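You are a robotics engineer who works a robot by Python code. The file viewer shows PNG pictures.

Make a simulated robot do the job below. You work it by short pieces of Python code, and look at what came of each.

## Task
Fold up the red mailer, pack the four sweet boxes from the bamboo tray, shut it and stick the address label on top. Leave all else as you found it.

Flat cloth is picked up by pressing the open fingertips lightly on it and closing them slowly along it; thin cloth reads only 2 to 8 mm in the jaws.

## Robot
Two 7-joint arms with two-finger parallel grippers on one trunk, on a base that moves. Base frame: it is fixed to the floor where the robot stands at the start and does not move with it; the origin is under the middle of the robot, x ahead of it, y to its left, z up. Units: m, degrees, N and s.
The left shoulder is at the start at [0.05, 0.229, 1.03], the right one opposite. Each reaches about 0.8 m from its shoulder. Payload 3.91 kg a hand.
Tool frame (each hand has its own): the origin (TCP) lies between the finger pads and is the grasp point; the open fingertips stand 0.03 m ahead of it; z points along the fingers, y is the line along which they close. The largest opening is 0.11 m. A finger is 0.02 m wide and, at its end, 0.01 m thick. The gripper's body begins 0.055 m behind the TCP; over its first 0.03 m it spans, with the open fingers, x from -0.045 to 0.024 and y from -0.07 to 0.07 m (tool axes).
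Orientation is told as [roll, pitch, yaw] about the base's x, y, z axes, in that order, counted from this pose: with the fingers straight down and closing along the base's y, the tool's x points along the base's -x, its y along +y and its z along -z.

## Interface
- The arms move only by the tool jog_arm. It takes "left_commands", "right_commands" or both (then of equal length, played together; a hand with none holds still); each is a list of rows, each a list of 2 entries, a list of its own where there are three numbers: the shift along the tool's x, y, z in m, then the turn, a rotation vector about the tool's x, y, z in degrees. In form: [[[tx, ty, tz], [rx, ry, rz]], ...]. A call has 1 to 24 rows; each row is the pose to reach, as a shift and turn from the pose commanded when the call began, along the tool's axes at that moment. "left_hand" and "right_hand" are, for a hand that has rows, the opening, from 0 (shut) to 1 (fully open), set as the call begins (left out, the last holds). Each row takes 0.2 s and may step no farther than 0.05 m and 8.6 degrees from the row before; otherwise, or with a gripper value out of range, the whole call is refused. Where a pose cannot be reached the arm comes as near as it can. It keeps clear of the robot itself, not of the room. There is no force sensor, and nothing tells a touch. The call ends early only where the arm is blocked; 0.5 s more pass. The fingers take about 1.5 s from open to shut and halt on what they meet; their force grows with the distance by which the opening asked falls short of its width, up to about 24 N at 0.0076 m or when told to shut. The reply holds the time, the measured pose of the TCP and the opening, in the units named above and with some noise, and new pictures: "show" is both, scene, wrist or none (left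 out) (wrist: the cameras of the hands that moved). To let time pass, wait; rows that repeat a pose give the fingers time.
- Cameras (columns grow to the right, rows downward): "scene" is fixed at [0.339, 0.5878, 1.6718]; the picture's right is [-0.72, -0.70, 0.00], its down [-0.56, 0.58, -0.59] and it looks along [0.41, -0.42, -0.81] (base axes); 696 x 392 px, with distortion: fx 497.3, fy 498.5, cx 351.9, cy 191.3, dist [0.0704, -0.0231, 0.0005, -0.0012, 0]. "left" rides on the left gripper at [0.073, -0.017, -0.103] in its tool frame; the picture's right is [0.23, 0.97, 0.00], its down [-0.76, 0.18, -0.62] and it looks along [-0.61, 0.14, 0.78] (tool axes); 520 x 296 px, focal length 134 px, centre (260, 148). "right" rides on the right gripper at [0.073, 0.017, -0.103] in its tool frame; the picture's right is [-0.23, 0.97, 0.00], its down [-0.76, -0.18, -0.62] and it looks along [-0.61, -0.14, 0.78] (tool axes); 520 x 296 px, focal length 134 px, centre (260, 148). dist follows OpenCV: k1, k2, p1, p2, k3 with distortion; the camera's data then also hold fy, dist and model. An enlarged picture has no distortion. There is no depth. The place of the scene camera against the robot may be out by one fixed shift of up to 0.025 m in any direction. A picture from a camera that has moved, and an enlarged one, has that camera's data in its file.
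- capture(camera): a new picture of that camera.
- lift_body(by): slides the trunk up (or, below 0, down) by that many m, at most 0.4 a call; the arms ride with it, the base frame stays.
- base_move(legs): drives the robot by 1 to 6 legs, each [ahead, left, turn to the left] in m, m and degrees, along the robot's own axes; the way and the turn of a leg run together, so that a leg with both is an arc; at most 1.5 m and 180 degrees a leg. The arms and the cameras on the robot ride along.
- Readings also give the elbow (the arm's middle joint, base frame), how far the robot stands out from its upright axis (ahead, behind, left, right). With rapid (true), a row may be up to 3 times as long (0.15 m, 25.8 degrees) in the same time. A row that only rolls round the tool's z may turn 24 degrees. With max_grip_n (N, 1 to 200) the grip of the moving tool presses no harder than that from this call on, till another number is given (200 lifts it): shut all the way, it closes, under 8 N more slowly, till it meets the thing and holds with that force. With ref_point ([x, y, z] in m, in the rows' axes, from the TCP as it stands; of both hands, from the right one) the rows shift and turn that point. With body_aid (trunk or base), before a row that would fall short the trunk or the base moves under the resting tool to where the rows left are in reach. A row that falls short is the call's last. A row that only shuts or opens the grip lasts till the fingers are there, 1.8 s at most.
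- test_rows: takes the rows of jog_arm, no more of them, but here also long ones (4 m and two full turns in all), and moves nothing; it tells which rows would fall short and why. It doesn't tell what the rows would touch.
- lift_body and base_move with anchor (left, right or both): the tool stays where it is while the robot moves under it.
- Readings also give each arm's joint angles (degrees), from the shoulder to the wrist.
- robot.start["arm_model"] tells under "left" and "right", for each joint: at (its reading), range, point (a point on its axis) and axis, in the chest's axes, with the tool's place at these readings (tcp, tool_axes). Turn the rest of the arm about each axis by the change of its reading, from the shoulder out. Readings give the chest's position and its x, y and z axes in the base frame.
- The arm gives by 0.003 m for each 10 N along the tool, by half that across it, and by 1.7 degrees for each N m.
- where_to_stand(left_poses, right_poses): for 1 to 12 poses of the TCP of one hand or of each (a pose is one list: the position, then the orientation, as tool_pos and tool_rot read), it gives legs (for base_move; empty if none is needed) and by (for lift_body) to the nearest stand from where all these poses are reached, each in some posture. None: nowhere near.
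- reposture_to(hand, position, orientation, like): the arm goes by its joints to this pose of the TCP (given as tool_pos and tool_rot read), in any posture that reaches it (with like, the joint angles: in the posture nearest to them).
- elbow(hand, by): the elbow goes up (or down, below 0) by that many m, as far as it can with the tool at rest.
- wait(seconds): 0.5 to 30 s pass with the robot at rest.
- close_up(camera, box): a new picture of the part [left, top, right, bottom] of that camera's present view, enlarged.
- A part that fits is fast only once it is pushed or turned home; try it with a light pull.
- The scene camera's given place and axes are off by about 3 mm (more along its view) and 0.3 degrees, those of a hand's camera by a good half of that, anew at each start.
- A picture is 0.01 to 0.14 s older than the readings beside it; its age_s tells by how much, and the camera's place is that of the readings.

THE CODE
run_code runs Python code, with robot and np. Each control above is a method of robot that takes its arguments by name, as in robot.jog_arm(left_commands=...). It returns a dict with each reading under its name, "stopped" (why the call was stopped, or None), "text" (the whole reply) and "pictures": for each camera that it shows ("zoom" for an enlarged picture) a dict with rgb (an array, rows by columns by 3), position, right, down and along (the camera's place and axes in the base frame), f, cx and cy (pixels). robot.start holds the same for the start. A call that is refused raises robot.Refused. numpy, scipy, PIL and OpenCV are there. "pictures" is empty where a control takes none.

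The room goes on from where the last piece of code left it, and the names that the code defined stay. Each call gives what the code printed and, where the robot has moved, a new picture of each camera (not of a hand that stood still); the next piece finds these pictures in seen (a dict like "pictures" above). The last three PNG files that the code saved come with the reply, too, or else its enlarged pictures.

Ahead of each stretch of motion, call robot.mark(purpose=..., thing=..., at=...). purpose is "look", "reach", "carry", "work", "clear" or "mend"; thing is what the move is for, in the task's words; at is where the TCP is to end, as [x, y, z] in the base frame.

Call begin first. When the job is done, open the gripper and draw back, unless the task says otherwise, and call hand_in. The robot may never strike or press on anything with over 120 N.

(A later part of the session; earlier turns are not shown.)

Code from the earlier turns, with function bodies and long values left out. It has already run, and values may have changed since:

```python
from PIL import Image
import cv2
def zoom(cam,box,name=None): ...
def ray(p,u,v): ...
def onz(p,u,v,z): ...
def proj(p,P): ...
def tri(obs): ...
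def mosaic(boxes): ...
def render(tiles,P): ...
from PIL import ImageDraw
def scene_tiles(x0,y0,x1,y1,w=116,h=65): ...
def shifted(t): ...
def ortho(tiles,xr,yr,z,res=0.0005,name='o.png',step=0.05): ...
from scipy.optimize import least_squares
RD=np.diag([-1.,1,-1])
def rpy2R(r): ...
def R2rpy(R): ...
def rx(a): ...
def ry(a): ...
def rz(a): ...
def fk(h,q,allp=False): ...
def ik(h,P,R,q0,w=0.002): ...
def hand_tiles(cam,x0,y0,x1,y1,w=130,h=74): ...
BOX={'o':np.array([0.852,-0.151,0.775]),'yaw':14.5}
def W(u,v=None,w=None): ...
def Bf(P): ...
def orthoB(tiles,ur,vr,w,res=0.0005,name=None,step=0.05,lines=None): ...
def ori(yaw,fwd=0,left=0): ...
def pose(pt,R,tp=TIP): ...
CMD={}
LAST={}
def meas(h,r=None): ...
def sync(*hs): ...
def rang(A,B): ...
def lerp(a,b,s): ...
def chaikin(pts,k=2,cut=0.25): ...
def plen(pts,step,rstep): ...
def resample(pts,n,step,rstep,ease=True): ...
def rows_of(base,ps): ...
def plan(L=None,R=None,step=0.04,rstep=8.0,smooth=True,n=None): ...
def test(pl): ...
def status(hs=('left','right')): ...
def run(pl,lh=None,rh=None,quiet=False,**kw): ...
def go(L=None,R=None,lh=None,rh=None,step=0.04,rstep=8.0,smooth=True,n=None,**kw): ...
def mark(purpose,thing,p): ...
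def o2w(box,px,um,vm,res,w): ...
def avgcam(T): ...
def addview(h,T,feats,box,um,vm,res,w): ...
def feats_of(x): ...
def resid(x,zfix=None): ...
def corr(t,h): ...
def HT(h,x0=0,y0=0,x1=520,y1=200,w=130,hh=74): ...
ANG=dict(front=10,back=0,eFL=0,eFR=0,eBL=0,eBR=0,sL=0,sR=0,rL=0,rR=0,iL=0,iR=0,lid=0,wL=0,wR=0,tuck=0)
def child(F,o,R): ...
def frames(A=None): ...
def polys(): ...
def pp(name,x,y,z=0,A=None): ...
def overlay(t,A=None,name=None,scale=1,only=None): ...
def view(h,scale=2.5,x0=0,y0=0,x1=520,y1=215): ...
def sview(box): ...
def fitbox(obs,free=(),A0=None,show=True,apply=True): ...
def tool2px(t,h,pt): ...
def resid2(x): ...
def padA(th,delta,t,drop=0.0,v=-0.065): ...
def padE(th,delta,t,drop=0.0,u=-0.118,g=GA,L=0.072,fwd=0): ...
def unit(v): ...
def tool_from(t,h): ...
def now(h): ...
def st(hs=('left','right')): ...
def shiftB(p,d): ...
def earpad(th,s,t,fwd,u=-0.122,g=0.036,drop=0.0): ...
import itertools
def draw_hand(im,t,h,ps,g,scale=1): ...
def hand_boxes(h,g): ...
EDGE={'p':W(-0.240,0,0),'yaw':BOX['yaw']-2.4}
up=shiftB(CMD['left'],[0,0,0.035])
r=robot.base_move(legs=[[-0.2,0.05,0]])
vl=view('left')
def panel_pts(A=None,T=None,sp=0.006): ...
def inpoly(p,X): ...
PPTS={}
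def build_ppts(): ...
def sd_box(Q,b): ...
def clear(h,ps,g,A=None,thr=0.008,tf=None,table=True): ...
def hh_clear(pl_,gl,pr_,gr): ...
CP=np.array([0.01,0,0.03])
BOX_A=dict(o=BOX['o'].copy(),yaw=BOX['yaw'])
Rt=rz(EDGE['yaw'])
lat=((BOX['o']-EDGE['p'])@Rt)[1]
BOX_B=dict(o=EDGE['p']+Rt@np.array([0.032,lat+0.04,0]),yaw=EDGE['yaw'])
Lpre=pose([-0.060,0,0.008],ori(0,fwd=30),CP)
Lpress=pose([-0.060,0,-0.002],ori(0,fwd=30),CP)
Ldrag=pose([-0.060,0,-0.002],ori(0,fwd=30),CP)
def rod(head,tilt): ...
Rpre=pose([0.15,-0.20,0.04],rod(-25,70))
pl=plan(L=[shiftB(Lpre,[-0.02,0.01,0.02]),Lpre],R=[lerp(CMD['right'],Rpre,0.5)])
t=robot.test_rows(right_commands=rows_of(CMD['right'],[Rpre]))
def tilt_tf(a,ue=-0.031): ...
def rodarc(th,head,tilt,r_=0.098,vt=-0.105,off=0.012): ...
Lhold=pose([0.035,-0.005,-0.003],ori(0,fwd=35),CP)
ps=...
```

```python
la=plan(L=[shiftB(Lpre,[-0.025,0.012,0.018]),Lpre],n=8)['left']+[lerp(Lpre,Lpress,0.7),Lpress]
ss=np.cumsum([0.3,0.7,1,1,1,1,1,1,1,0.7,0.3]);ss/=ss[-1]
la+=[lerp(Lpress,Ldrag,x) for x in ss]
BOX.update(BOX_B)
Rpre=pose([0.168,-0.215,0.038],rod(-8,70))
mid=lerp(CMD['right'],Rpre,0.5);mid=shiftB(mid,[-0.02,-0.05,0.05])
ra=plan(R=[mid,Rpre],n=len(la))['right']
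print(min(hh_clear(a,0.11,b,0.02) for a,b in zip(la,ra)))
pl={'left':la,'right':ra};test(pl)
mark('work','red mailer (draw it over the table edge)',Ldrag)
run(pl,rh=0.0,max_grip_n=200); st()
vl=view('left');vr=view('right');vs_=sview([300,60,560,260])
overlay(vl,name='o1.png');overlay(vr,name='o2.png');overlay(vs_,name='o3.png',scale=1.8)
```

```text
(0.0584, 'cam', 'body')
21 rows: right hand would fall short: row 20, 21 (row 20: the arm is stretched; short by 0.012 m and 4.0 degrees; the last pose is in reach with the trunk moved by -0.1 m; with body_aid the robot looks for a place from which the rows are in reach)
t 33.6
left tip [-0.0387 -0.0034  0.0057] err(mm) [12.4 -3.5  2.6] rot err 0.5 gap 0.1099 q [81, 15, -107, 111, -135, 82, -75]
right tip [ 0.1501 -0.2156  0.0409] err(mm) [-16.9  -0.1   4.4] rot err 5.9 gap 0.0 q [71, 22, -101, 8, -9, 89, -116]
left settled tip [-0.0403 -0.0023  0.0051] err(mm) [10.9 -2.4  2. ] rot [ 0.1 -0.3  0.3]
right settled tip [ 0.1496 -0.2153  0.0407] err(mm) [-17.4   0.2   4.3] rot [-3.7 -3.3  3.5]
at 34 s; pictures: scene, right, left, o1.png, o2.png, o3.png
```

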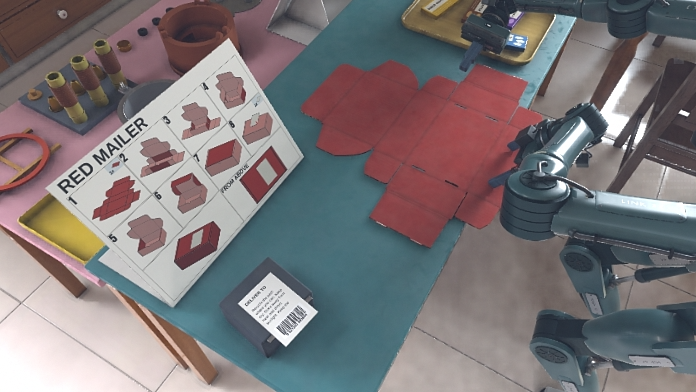

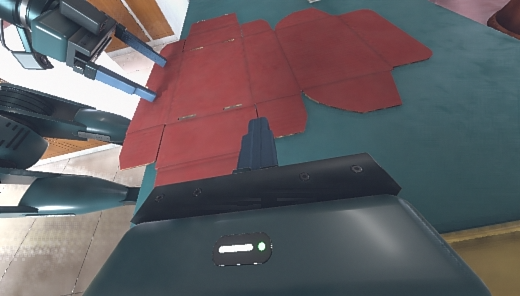

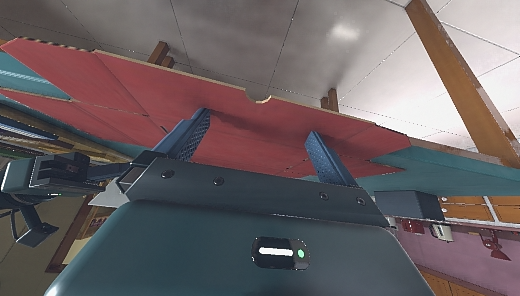

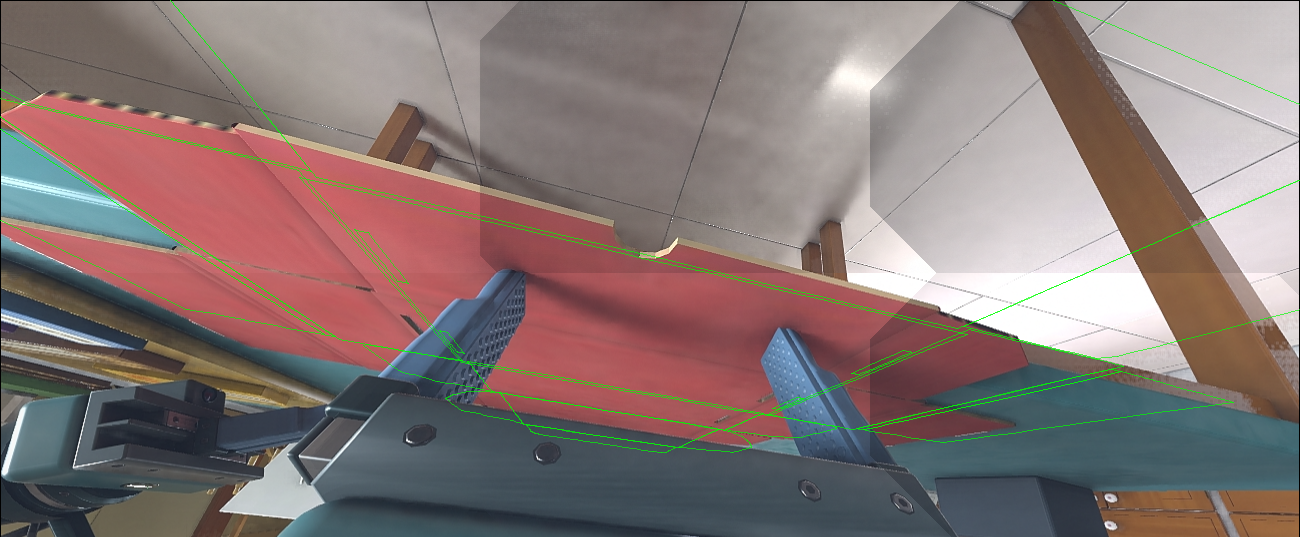

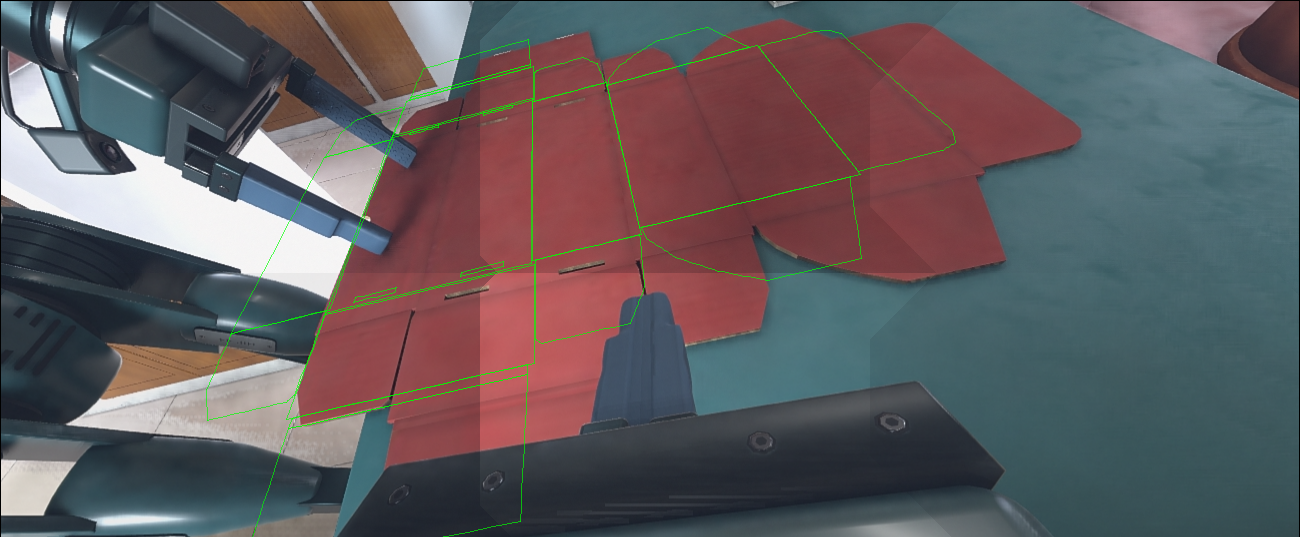

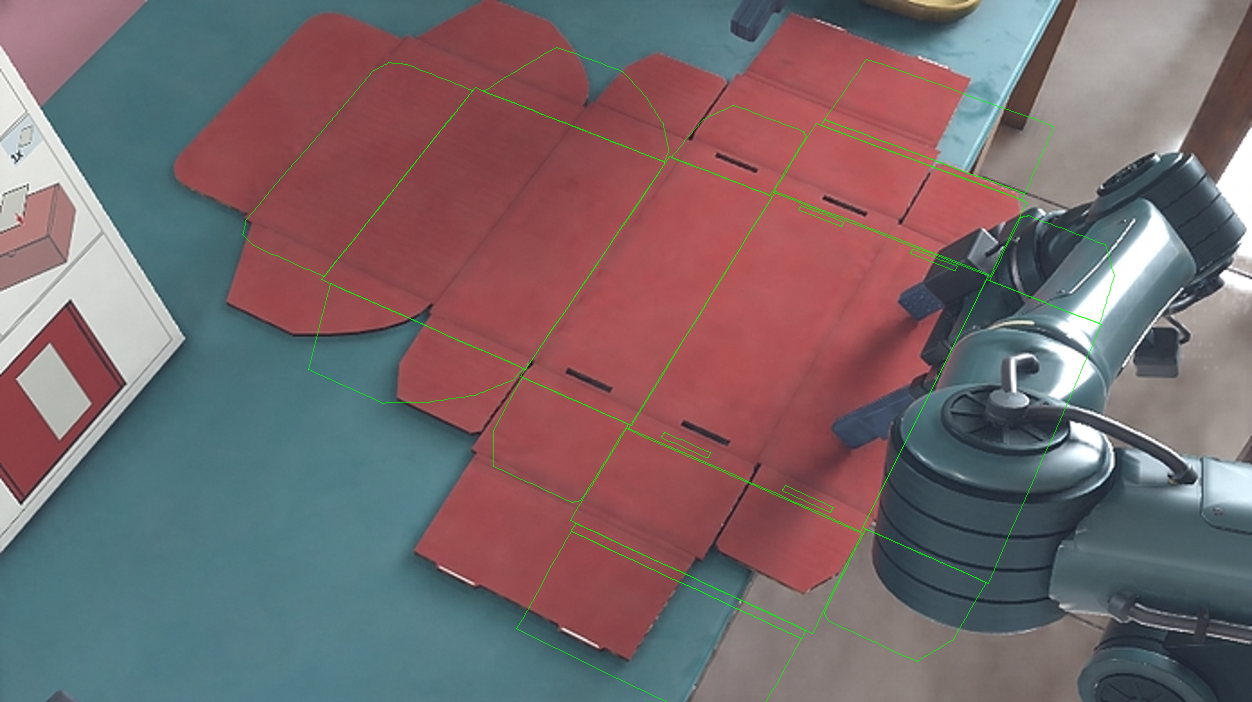

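```python
print(LAST['r']['text'])
BOX['o']=W(0.085,0,0)
fitbox([(vr,(467,293),'base',(-0.0403,-0.1138)),(vr,(582,268),'base',(0.0403,-0.1138)),(vr,(494,121),'base',(-0.0403,0.1138)),(vr,(571,103),'base',(0.0403,0.1138)),(vl,(237,127),'front',(0.0782,0.116)),(vl,(940,312),'front',(0.0782,-0.116))],free=('front',))
vs_=sview([300,40,560,260])
overlay(vl,name='o1.png');overlay(vr,name='o2.png');overlay(vs_,name='o3.png',scale=1.8)
print(BOX,'edge at u',Bf(EDGE['p']))
status()
```

```text
time_s: 33.6
left_tool_pos: [0.5777, -0.1609, 0.8132]
left_tool_rot: [0.0, -30.4, 14.1]
left_finger_gap: 0.1099
left_joint angles: [81.3, 14.8, -107.0, 111.0, -135.3, 81.9, -74.9]
left_elbow: [0.4408, 0.1027, 1.059]
right_tool_pos: [0.8301, -0.3456, 0.8343]
right_tool_rot: [9.3, 66.5, -72.2]
right_finger_gap: 0.0
right_joint angles: [70.8, 21.8, -101.0, 8.5, -8.8, 88.9, -115.6]
right_elbow: [0.5704, -0.4983, 1.0078]
right hand out of reach, approached as far as the arm can: row 20 (row 20: the arm is stretched; short by 0.01 m and 3.0 degrees)
left joints allow a turn about the tool's z of: [130.0, -280.0]
right joints allow a turn about the tool's z of: [280.0, -60.0]
trunk travel left (down, up): [-0.329, 0.174]
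robot x, y, heading: [0.1729, -0.2627, 14.4]
stands out: [0.668, 0.295, 0.348, 0.466]
chest position: [0.1709, -0.2657, 1.1078]
chest axes: [[0.9685, 0.2489, 0.0002], [-0.2489, 0.9685, 0.0001], [-0.0001, -0.0001, 1.0]]
shift(mm, box axes) [-12.1 -19.2   0. ] dyaw -1.50 {'front': np.float64(-2.9)} res [1.3 1.7 1.1 1.7 0.8 3. ]
{'o': array([ 0.7046, -0.146 ,  0.7816]), 'yaw': np.float64(12.29845683420929)} edge at u [-0.1041 -0.0335  0.    ]
left tip [-0.112   0.0129  0.0057] err(mm) [12.5 -3.1  2.6] rot err 0.5 gap 0.1099 q [81, 15, -107, 111, -135, 82, -75]
right tip [ 0.0823 -0.1943  0.0409] err(mm) [-16.9  -0.6   4.4] rot err 5.9 gap 0.0 q [71, 22, -101, 8, -9, 89, -116]
at 34 s; pictures: o1.png, o2.png, o3.png
```

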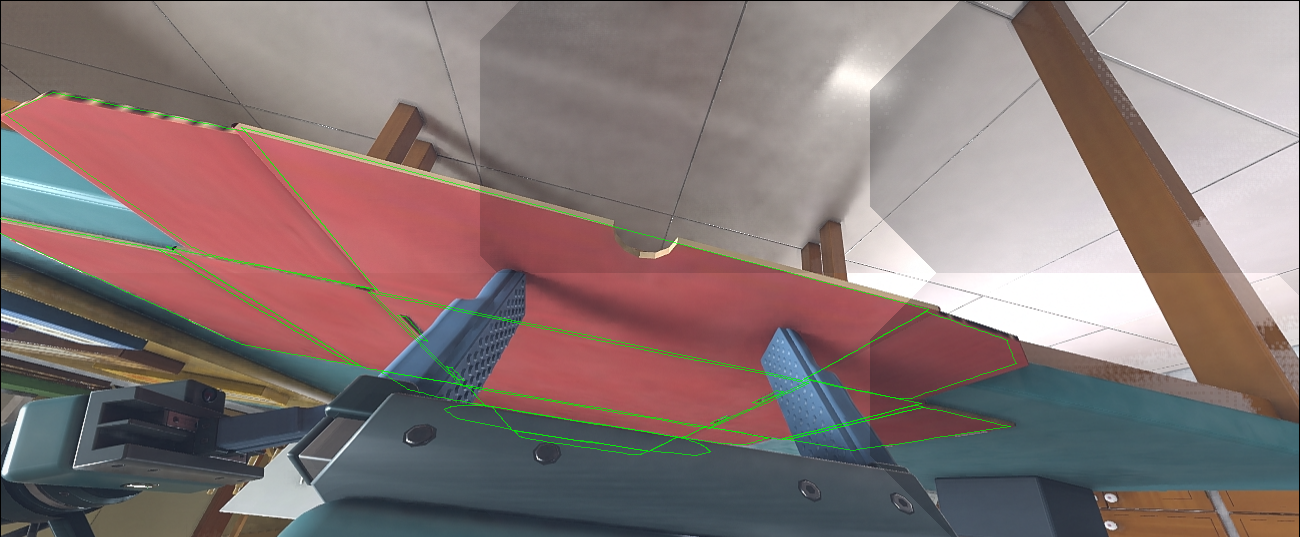

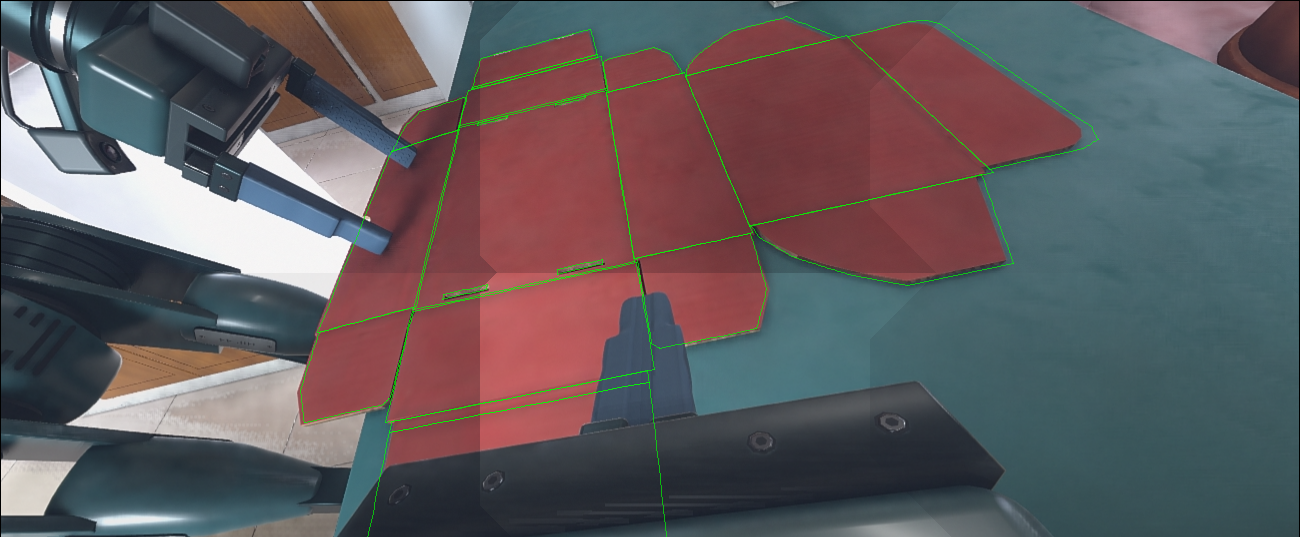

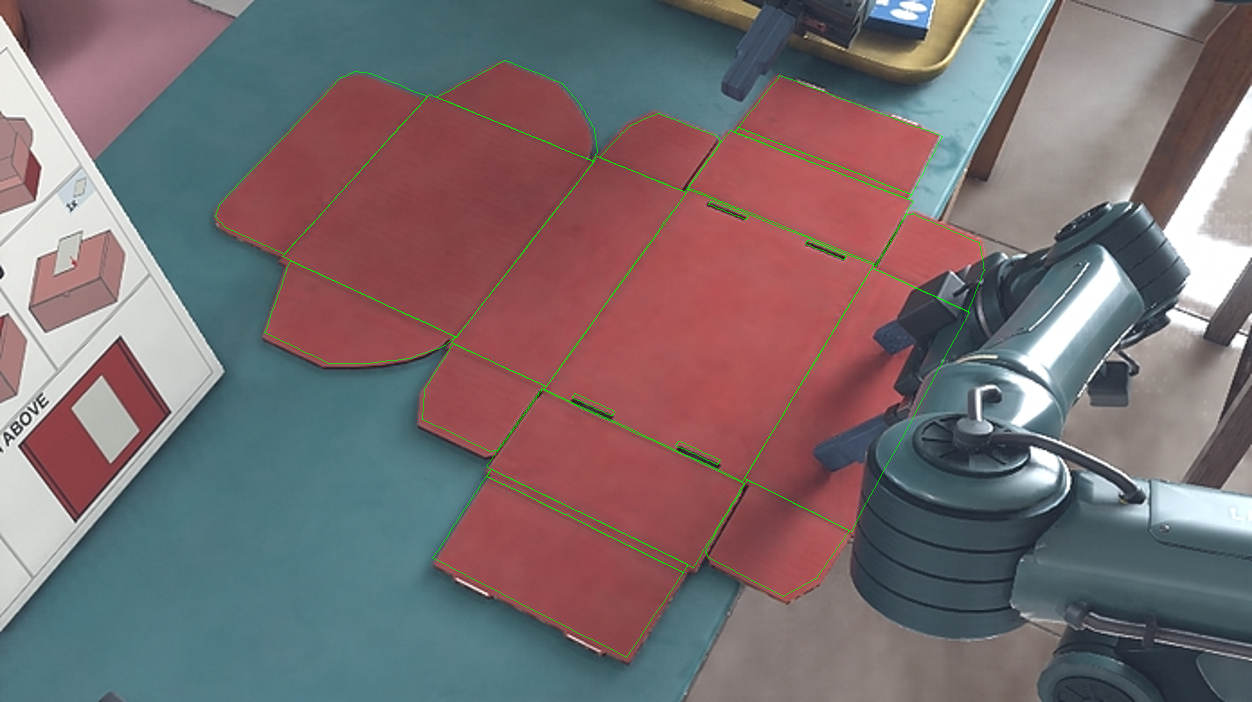

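```python
def run(pl,lh=None,rh=None,quiet=False,check=True,**kw):
    n=len(next(iter(pl.values()))); k=int(np.ceil(n/24)); cuts=np.linspace(0,n,k+1).round().astype(int)
    if check:
        idx=sorted(set(np.linspace(0,n-1,min(n,24)).round().astype(int)))
        t=robot.test_rows(**{h+'_commands':rows_of(CMD[h],[ps[i] for i in idx]) for h,ps in pl.items()})['text']
        if 'every row is in reach' not in t or 'fall short' in t: raise RuntimeError('not run: '+t)
    for a,b in zip(cuts,cuts[1:]):
        args={h+'_commands':rows_of(CMD[h],ps[a:b]) for h,ps in pl.items()}
        if lh is not None and 'left' in pl: args['left_hand']=float(np.clip(lh/0.11,0,1))
        if rh is not None and 'right' in pl: args['right_hand']=float(np.clip(rh/0.11,0,1))
        r=robot.jog_arm(**args,**kw); LAST['r']=r
        if r['stopped'] or 'out of reach' in r['text'] or 'short' in r['text']:
            print('STOPPED:',r['stopped']); print(r['text']); sync(*pl.keys()); status(); raise RuntimeError('stopped')
        for h,ps in pl.items(): CMD[h]=ps[b-1]
    if not quiet: print('t',r['time_s']); status(pl.keys())
    return r
ANG['front']=0
robot.mark(purpose='reach',thing='red mailer (lid)',at=[float(x) for x in meas('right')[0]])
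r=robot.lift_body(by=-0.1,anchor='both');LAST['r']=r;print(r['text'])
for h in CMD: CMD[h]=lerp(now(h),meas(h),0.5)
Lpre=pose([-0.060,0.008,0.007],ori(0,fwd=30),CP)
Lpress=pose([-0.060,0.008,-0.0035],ori(0,fwd=30),CP)
mark('reach','red mailer (floor panel)',Lpress)
run({'left':[shiftB(CMD['left'],[0.004,0,0.008]),shiftB(Lpre,[-0.028,0,0.005]),shiftB(Lpre,[-0.004,0,0]),lerp(Lpre,Lpress,0.7),Lpress]});st()
vr=view('right');overlay(vr,name='o2.png')
```

```text
time_s: 35.5
left_tool_pos: [0.5754, -0.1609, 0.8132]
left_tool_rot: [0.1, -30.0, 14.1]
left_finger_gap: 0.1099
left_joint angles: [90.6, 16.6, -96.7, 116.3, -121.9, 89.3, -78.8]
left_elbow: [0.4407, 0.1125, 1.0105]
right_tool_pos: [0.8296, -0.3451, 0.8341]
right_tool_rot: [9.2, 66.4, -72.2]
right_finger_gap: 0.0
right_joint angles: [81.8, 38.4, -95.8, 40.7, -17.5, 77.3, -101.7]
right_elbow: [0.5609, -0.5831, 0.9701]
trunk travel left (down, up): [-0.229, 0.274]
robot x, y, heading: [0.1728, -0.2627, 14.4]
stands out: [0.667, 0.295, 0.354, 0.467]
chest position: [0.1723, -0.267, 1.0093]
chest axes: [[0.9685, 0.2489, 0.0003], [-0.2489, 0.9685, -0.0001], [-0.0003, 0.0, 1.0]]
t 36.7
left tip [-0.0512  0.0072  0.0061] err(mm) [ 0.1 -0.7  4.6] rot err 0.4 gap 0.1098 q [91, 16, -96, 104, -121, 82, -91]
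left settled tip [-0.0524  0.0072  0.0062] err(mm) [-1.1 -0.7  4.6] rot [-0.  -0.1 -0.5]
right settled tip [ 0.081  -0.1931  0.0409] err(mm) [-1.1 -0.   0.2] rot [-0.  -0.2  0.1]
at 37 s; pictures: scene, left, o2.png
```

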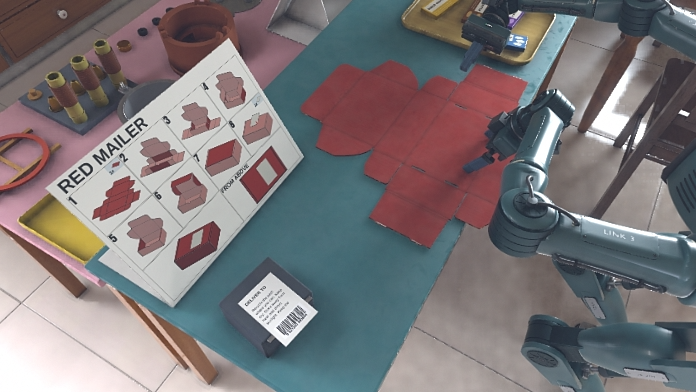

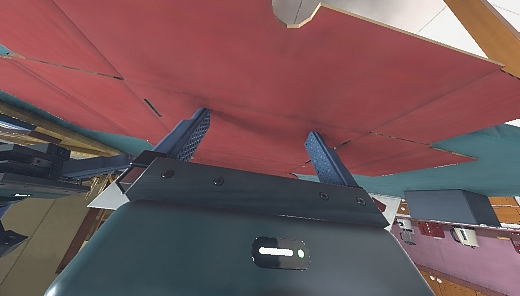

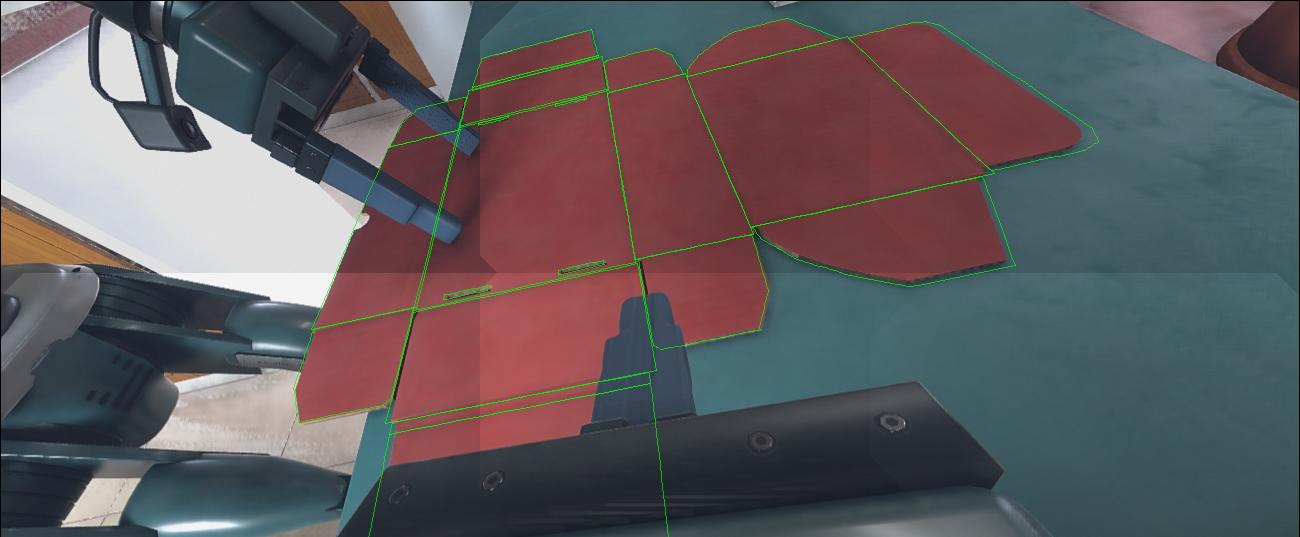

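```python
lat=((BOX['o']-EDGE['p'])@Rt)[1]
BOX.update(dict(o=EDGE['p']+Rt@np.array([0.031,lat+0.018,0]),yaw=EDGE['yaw']))
Ldrag=pose([-0.060,0.008,-0.0035],ori(0,fwd=30),CP)
Rpre=pose([0.170,-0.205,0.042],rod(-10,68))
pl=plan(L=[Ldrag],R=[Rpre],n=7)
mark('work','red mailer (draw it over the table edge)',Ldrag)
run(pl);st()
vl=view('left');vr=view('right');vs_=sview([300,60,560,260])
def overlay(t,A=None,name=None,scale=1,only=None,tf=None):
    F=frames(A);im=Image.fromarray(t['rgb'])
    if scale!=1: im=im.resize((int(im.width*scale),int(im.height*scale)),Image.BICUBIC)
    d=ImageDraw.Draw(im,'RGBA')
    items=[(k,p) for k,p in polys().items() if not only or k in only]
    items+=[('base',[(a+su*0.0404,b+sv*0.114) for a,b in [(-.0157,-.0022),(.0157,-.0022),(.0157,.0022),(-.0157,.0022)]]) for su in(1,-1) for sv in(1,-1)]
    for k,p in items:
        Q=np.array([F[k][0]+F[k][1]@np.array([a,b,0.0008 if k=='base' else 0]) for a,b in p+[p[0]]])
        Q=W(tf(Q) if tf else Q)
        for a,b in zip(Q,Q[1:]):
            S=a+(b-a)*np.linspace(0,1,12)[:,None]; ok=(S-t['position'])@t['along']>0.02
            if ok.sum()>1: d.line([tuple(q) for q in (proj(t,S[ok])+0.5)*scale-0.5],fill=(0,255,0,150),width=1)
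    if name: im.save(name)
    return im
overlay(vl,name='o1.png',tf=tilt_tf(8));overlay(vr,name='o2.png',tf=tilt_tf(8));overlay(vs_,name='o3.png',scale=1.8,tf=tilt_tf(8))
```

```text
t 38.6
left tip [-0.0478  0.0077  0.0031] err(mm) [ 3.4 -0.3  1.5] rot err 0.4 gap 0.1099 q [91, 18, -97, 119, -123, 90, -78]
right tip [ 0.17  -0.207  0.043] err(mm) [-0.1 -2.   1. ] rot err 0.2 gap 0.0 q [81, 37, -95, 39, -16, 74, -97]
left settled tip [-0.0488  0.0099  0.0036] err(mm) [2.4 1.9 2. ] rot [ 0.1 -0.3 -0.2]
right settled tip [ 0.1693 -0.2052  0.0436] err(mm) [-0.8 -0.2  1.6] rot [ 0.1 -0.  -0. ]
at 39 s; pictures: scene, right, left, o1.png, o2.png, o3.png
```

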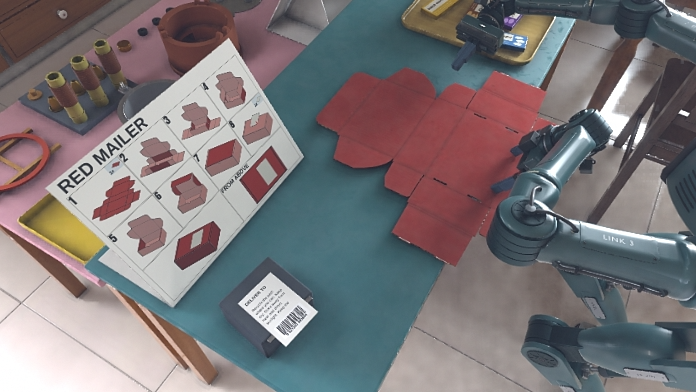

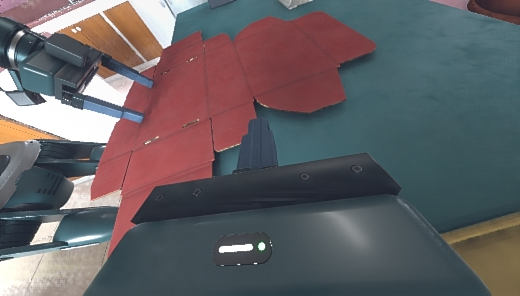

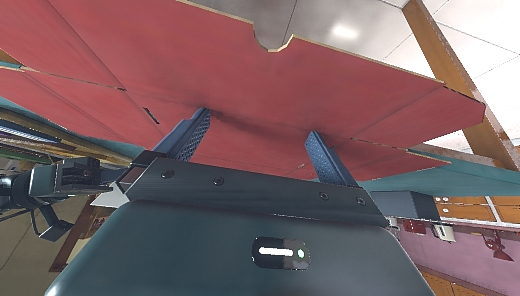

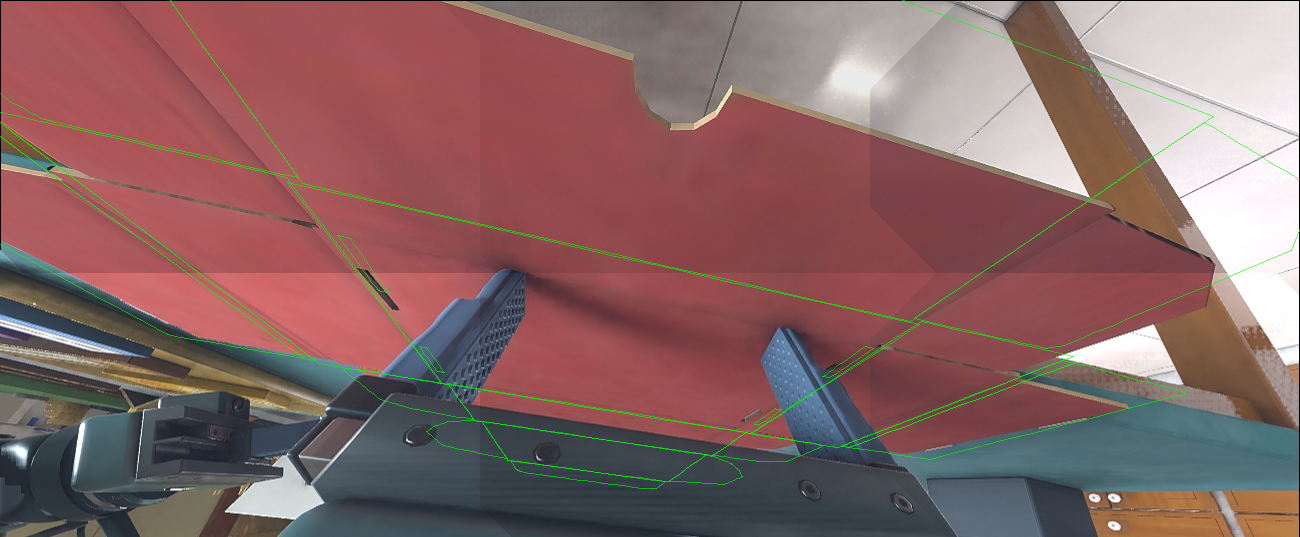

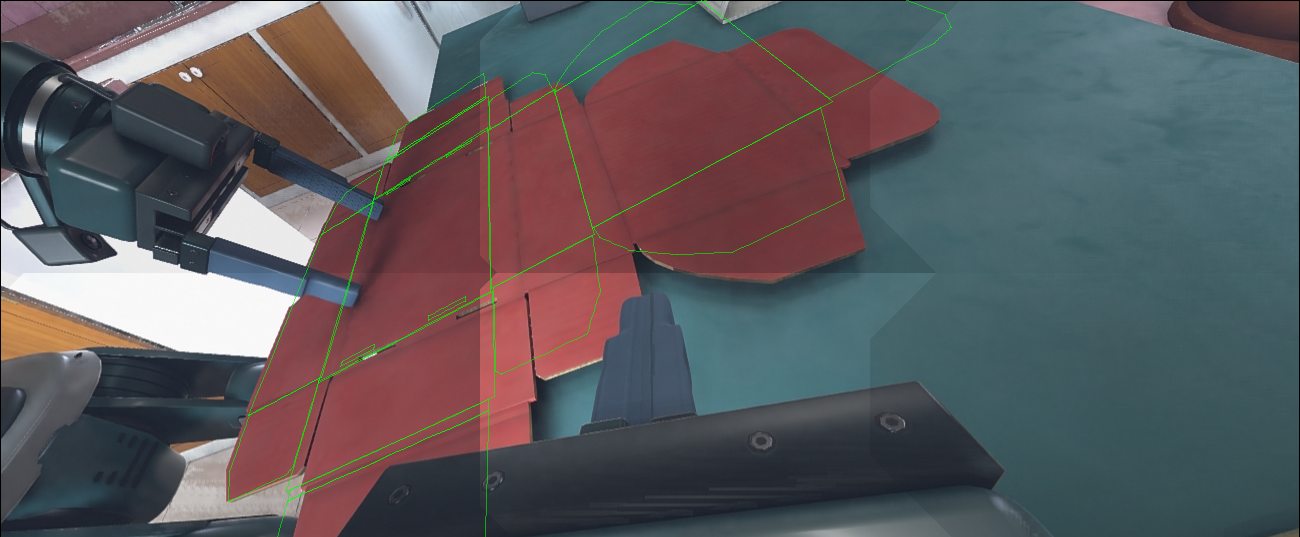

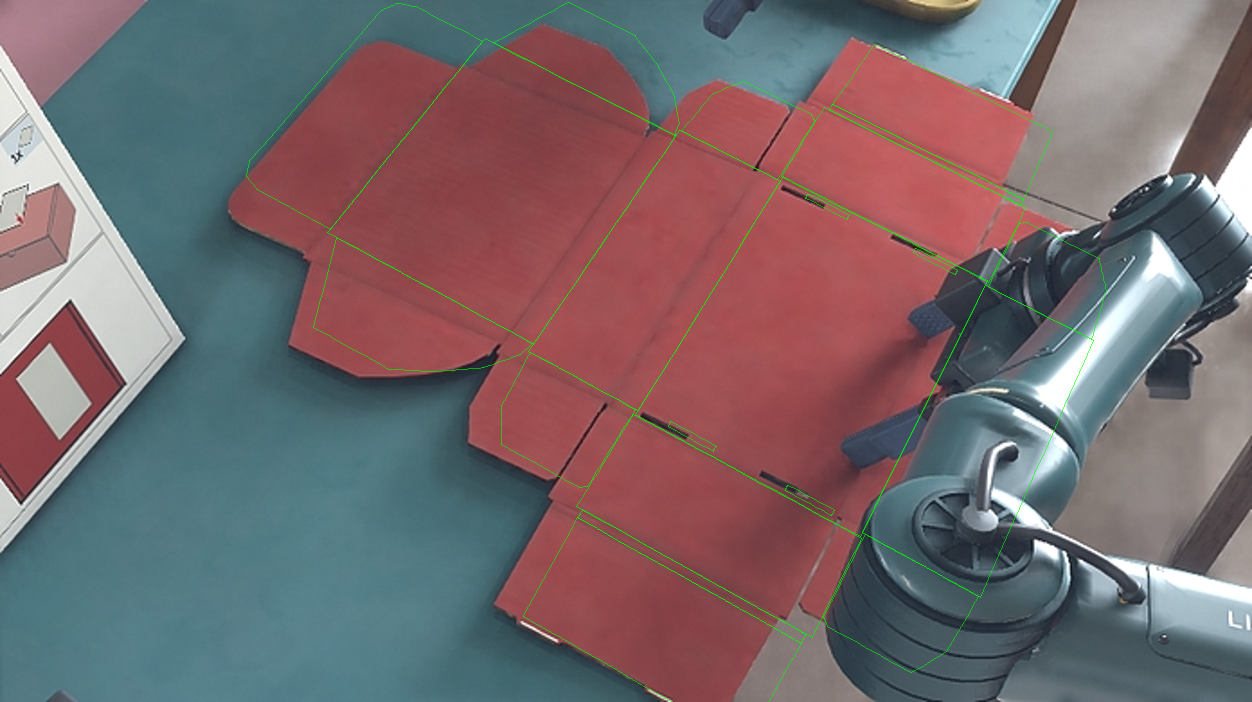

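```python
def edge_u(o=None,yaw=None):
    o=BOX['o'] if o is None else o
    return -((o-EDGE['p'])@Rt)[0]
def fittilt(obs,free=(),A0=None,t0=5):
    A0={**ANG,**(A0 or {})}; o0=BOX['o'].copy();y0=BOX['yaw']
    def f(x):
        A={**A0,**dict(zip(free,x[4:]))};F=frames(A);out=[]
        for t,px,k,lp in obs:
            lp=np.array(list(lp)+[0.0005])[:3]
            Q=o0+np.array([x[0],x[1],0])+rz(y0+x[2])@(F[k][0]+F[k][1]@lp)
            Q=EDGE['p']+Rt@ry(-x[3])@Rt.T@(Q-EDGE['p'])
            o,d=ray(t,*px); e=(Q-o)-d*((Q-o)@d); out+=list(e*1000)
        return np.r_[out,(x[4:]-np.array([A0[k] for k in free]))*0.005]
    s=least_squares(f,np.r_[0,0,0,t0,[A0[k] for k in free]],x_scale=np.r_[0.001,0.001,1,1,np.ones(len(free))])
    print('shift',(np.r_[s.x[:2],0]@rz(y0)*1000).round(1),'dyaw %.2f tilt %.1f'%(s.x[2],s.x[3]),dict(zip(free,s.x[4:].round(1).tolist())),'res',np.linalg.norm(s.fun[:3*len(obs)].reshape(-1,3),axis=1).round(1))
    BOX['o']=o0+np.r_[s.x[:2],0];BOX['yaw']=y0+s.x[2];print('edge u',edge_u())
    return s.x[3],{**A0,**dict(zip(free,s.x[4:]))}
k=1.8
tl,A=fittilt([(vr,(379,351),'base',(-0.0403,-0.1138)),(vr,(476,309),'base',(0.0403,-0.1138)),(vr,(400,185),'base',(-0.0403,0.1138)),(vr,(474,150),'base',(0.0403,0.1138)),
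 (vr,(636,247),'back',(0.0782,-0.112)),(vr,(851,162),'lid',(0.153,-0.1093)),(vr,(863,250),'wR',(0.0705,0.121)),(vr,(545,379),'eBR',(0.072,0.006)),
 (vl,(1113,207),'front',(0.0782,-0.116)),(vl,(683,127),'front',(0.0675,0)),(vl,(378,289),'base',(-0.0403,-0.1138)),
 (vs_,(664/k,427/k),'base',(0.0403,0.1138)),(vs_,(803/k,197/k),'base',(0.0403,-0.1138)),(vs_,(914/k,246/k),'base',(-0.0403,-0.1138)),(vs_,(498/k,346/k),'back',(0.0782,0.112)),(vs_,(650/k,131/k),'back',(0.0782,-0.112)),(vs_,(305/k,256/k),'lid',(0.153,0.1093)),(vs_,(543/k,26/k),'wR',(0.0705,0.121))],free=('front','back','lid','wR'))
overlay(vr,A,name='o2.png',tf=tilt_tf(tl,edge_u()));overlay(vs_,A,name='o3.png',scale=1.8,tf=tilt_tf(tl,edge_u()))
print(Bf(now('left')[0]+now('left')[1]@CP))
```

```text
shift [16.9 -4.7  0. ] dyaw 0.15 tilt 2.9 {'front': -0.1, 'back': -0.5, 'lid': -2.8, 'wR': -1.0} res [ 1.5  0.5 11.   3.7  4.6  0.7  1.8  2.3  0.3  5.4  1.3  2.6  1.1  0.6
  5.7  4.1  0.9  1.6]
edge u -0.04791515505552877
[-0.0748  0.015  -0.0016]
at 39 s; pictures: o2.png, o3.png
```

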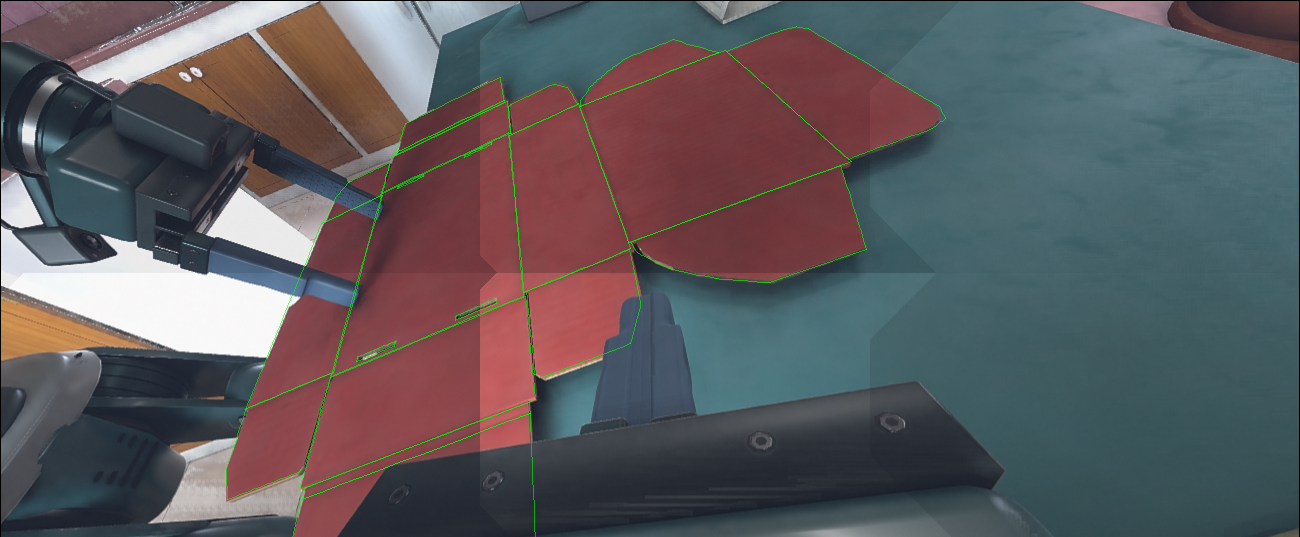

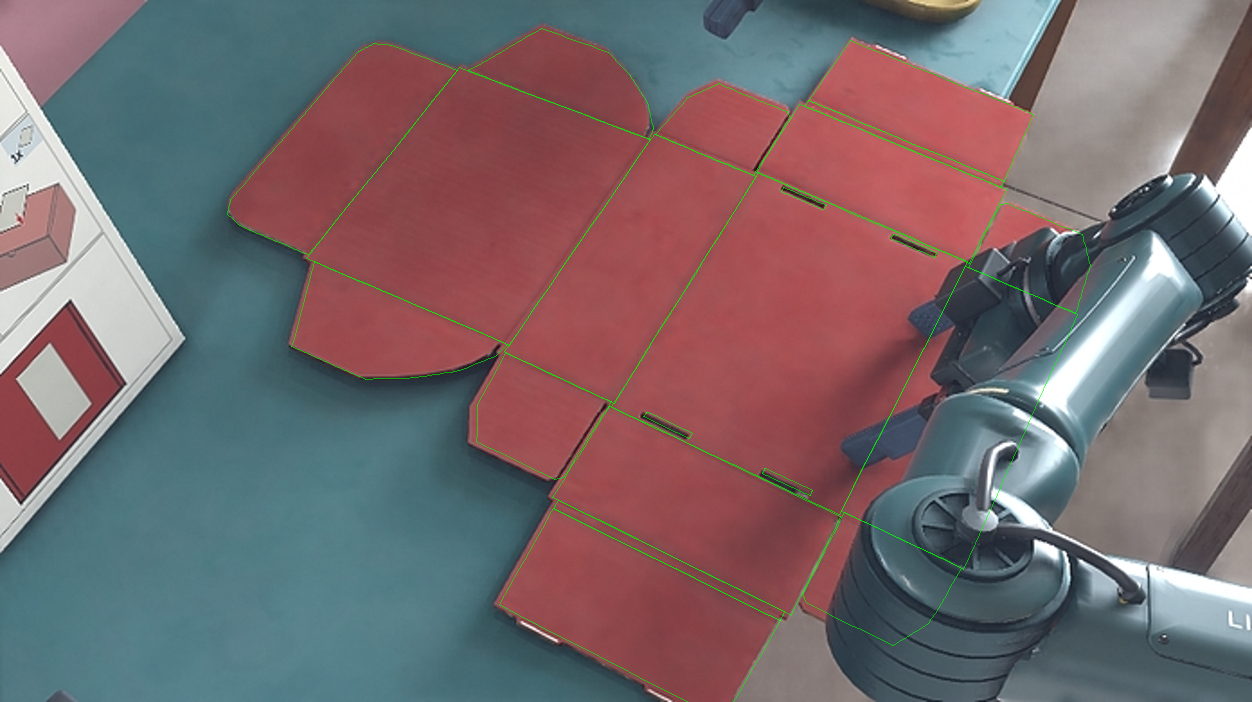

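```python
Ld=shiftB(CMD['left'],[0.0015,0,-0.0075])
mark('work','red mailer (tip the lid end up)',Ld)
run(plan(L=[Ld],R=[pose([0.170,-0.20,0.034],rod(-10,68))],n=5));st()
vl=view('left');vr=view('right');vs_=sview([300,40,560,260])
overlay(vr,A,name='o2.png',tf=tilt_tf(16,edge_u()));overlay(vs_,A,name='o3.png',scale=1.8,tf=tilt_tf(16,edge_u()))
```

```text
t 40.0
left tip [-0.065   0.0133 -0.0054] err(mm) [1.7 0.4 0.6] rot err 0.2 gap 0.1098 q [90, 18, -98, 119, -124, 89, -78]
right tip [ 0.1703 -0.2005  0.0347] err(mm) [ 0.3 -0.5  0.6] rot err 0.2 gap 0.0 q [80, 27, -94, 21, -16, 82, -99]
left settled tip [-0.0669  0.0144 -0.0063] err(mm) [-0.2  1.5 -0.3] rot [ 0.  -0.  -0.3]
right settled tip [ 0.1694 -0.1993  0.036 ] err(mm) [-0.7  0.7  1.9] rot [ 0.2  0.1 -0.2]
at 40 s; pictures: scene, right, left, o2.png, o3.png
```

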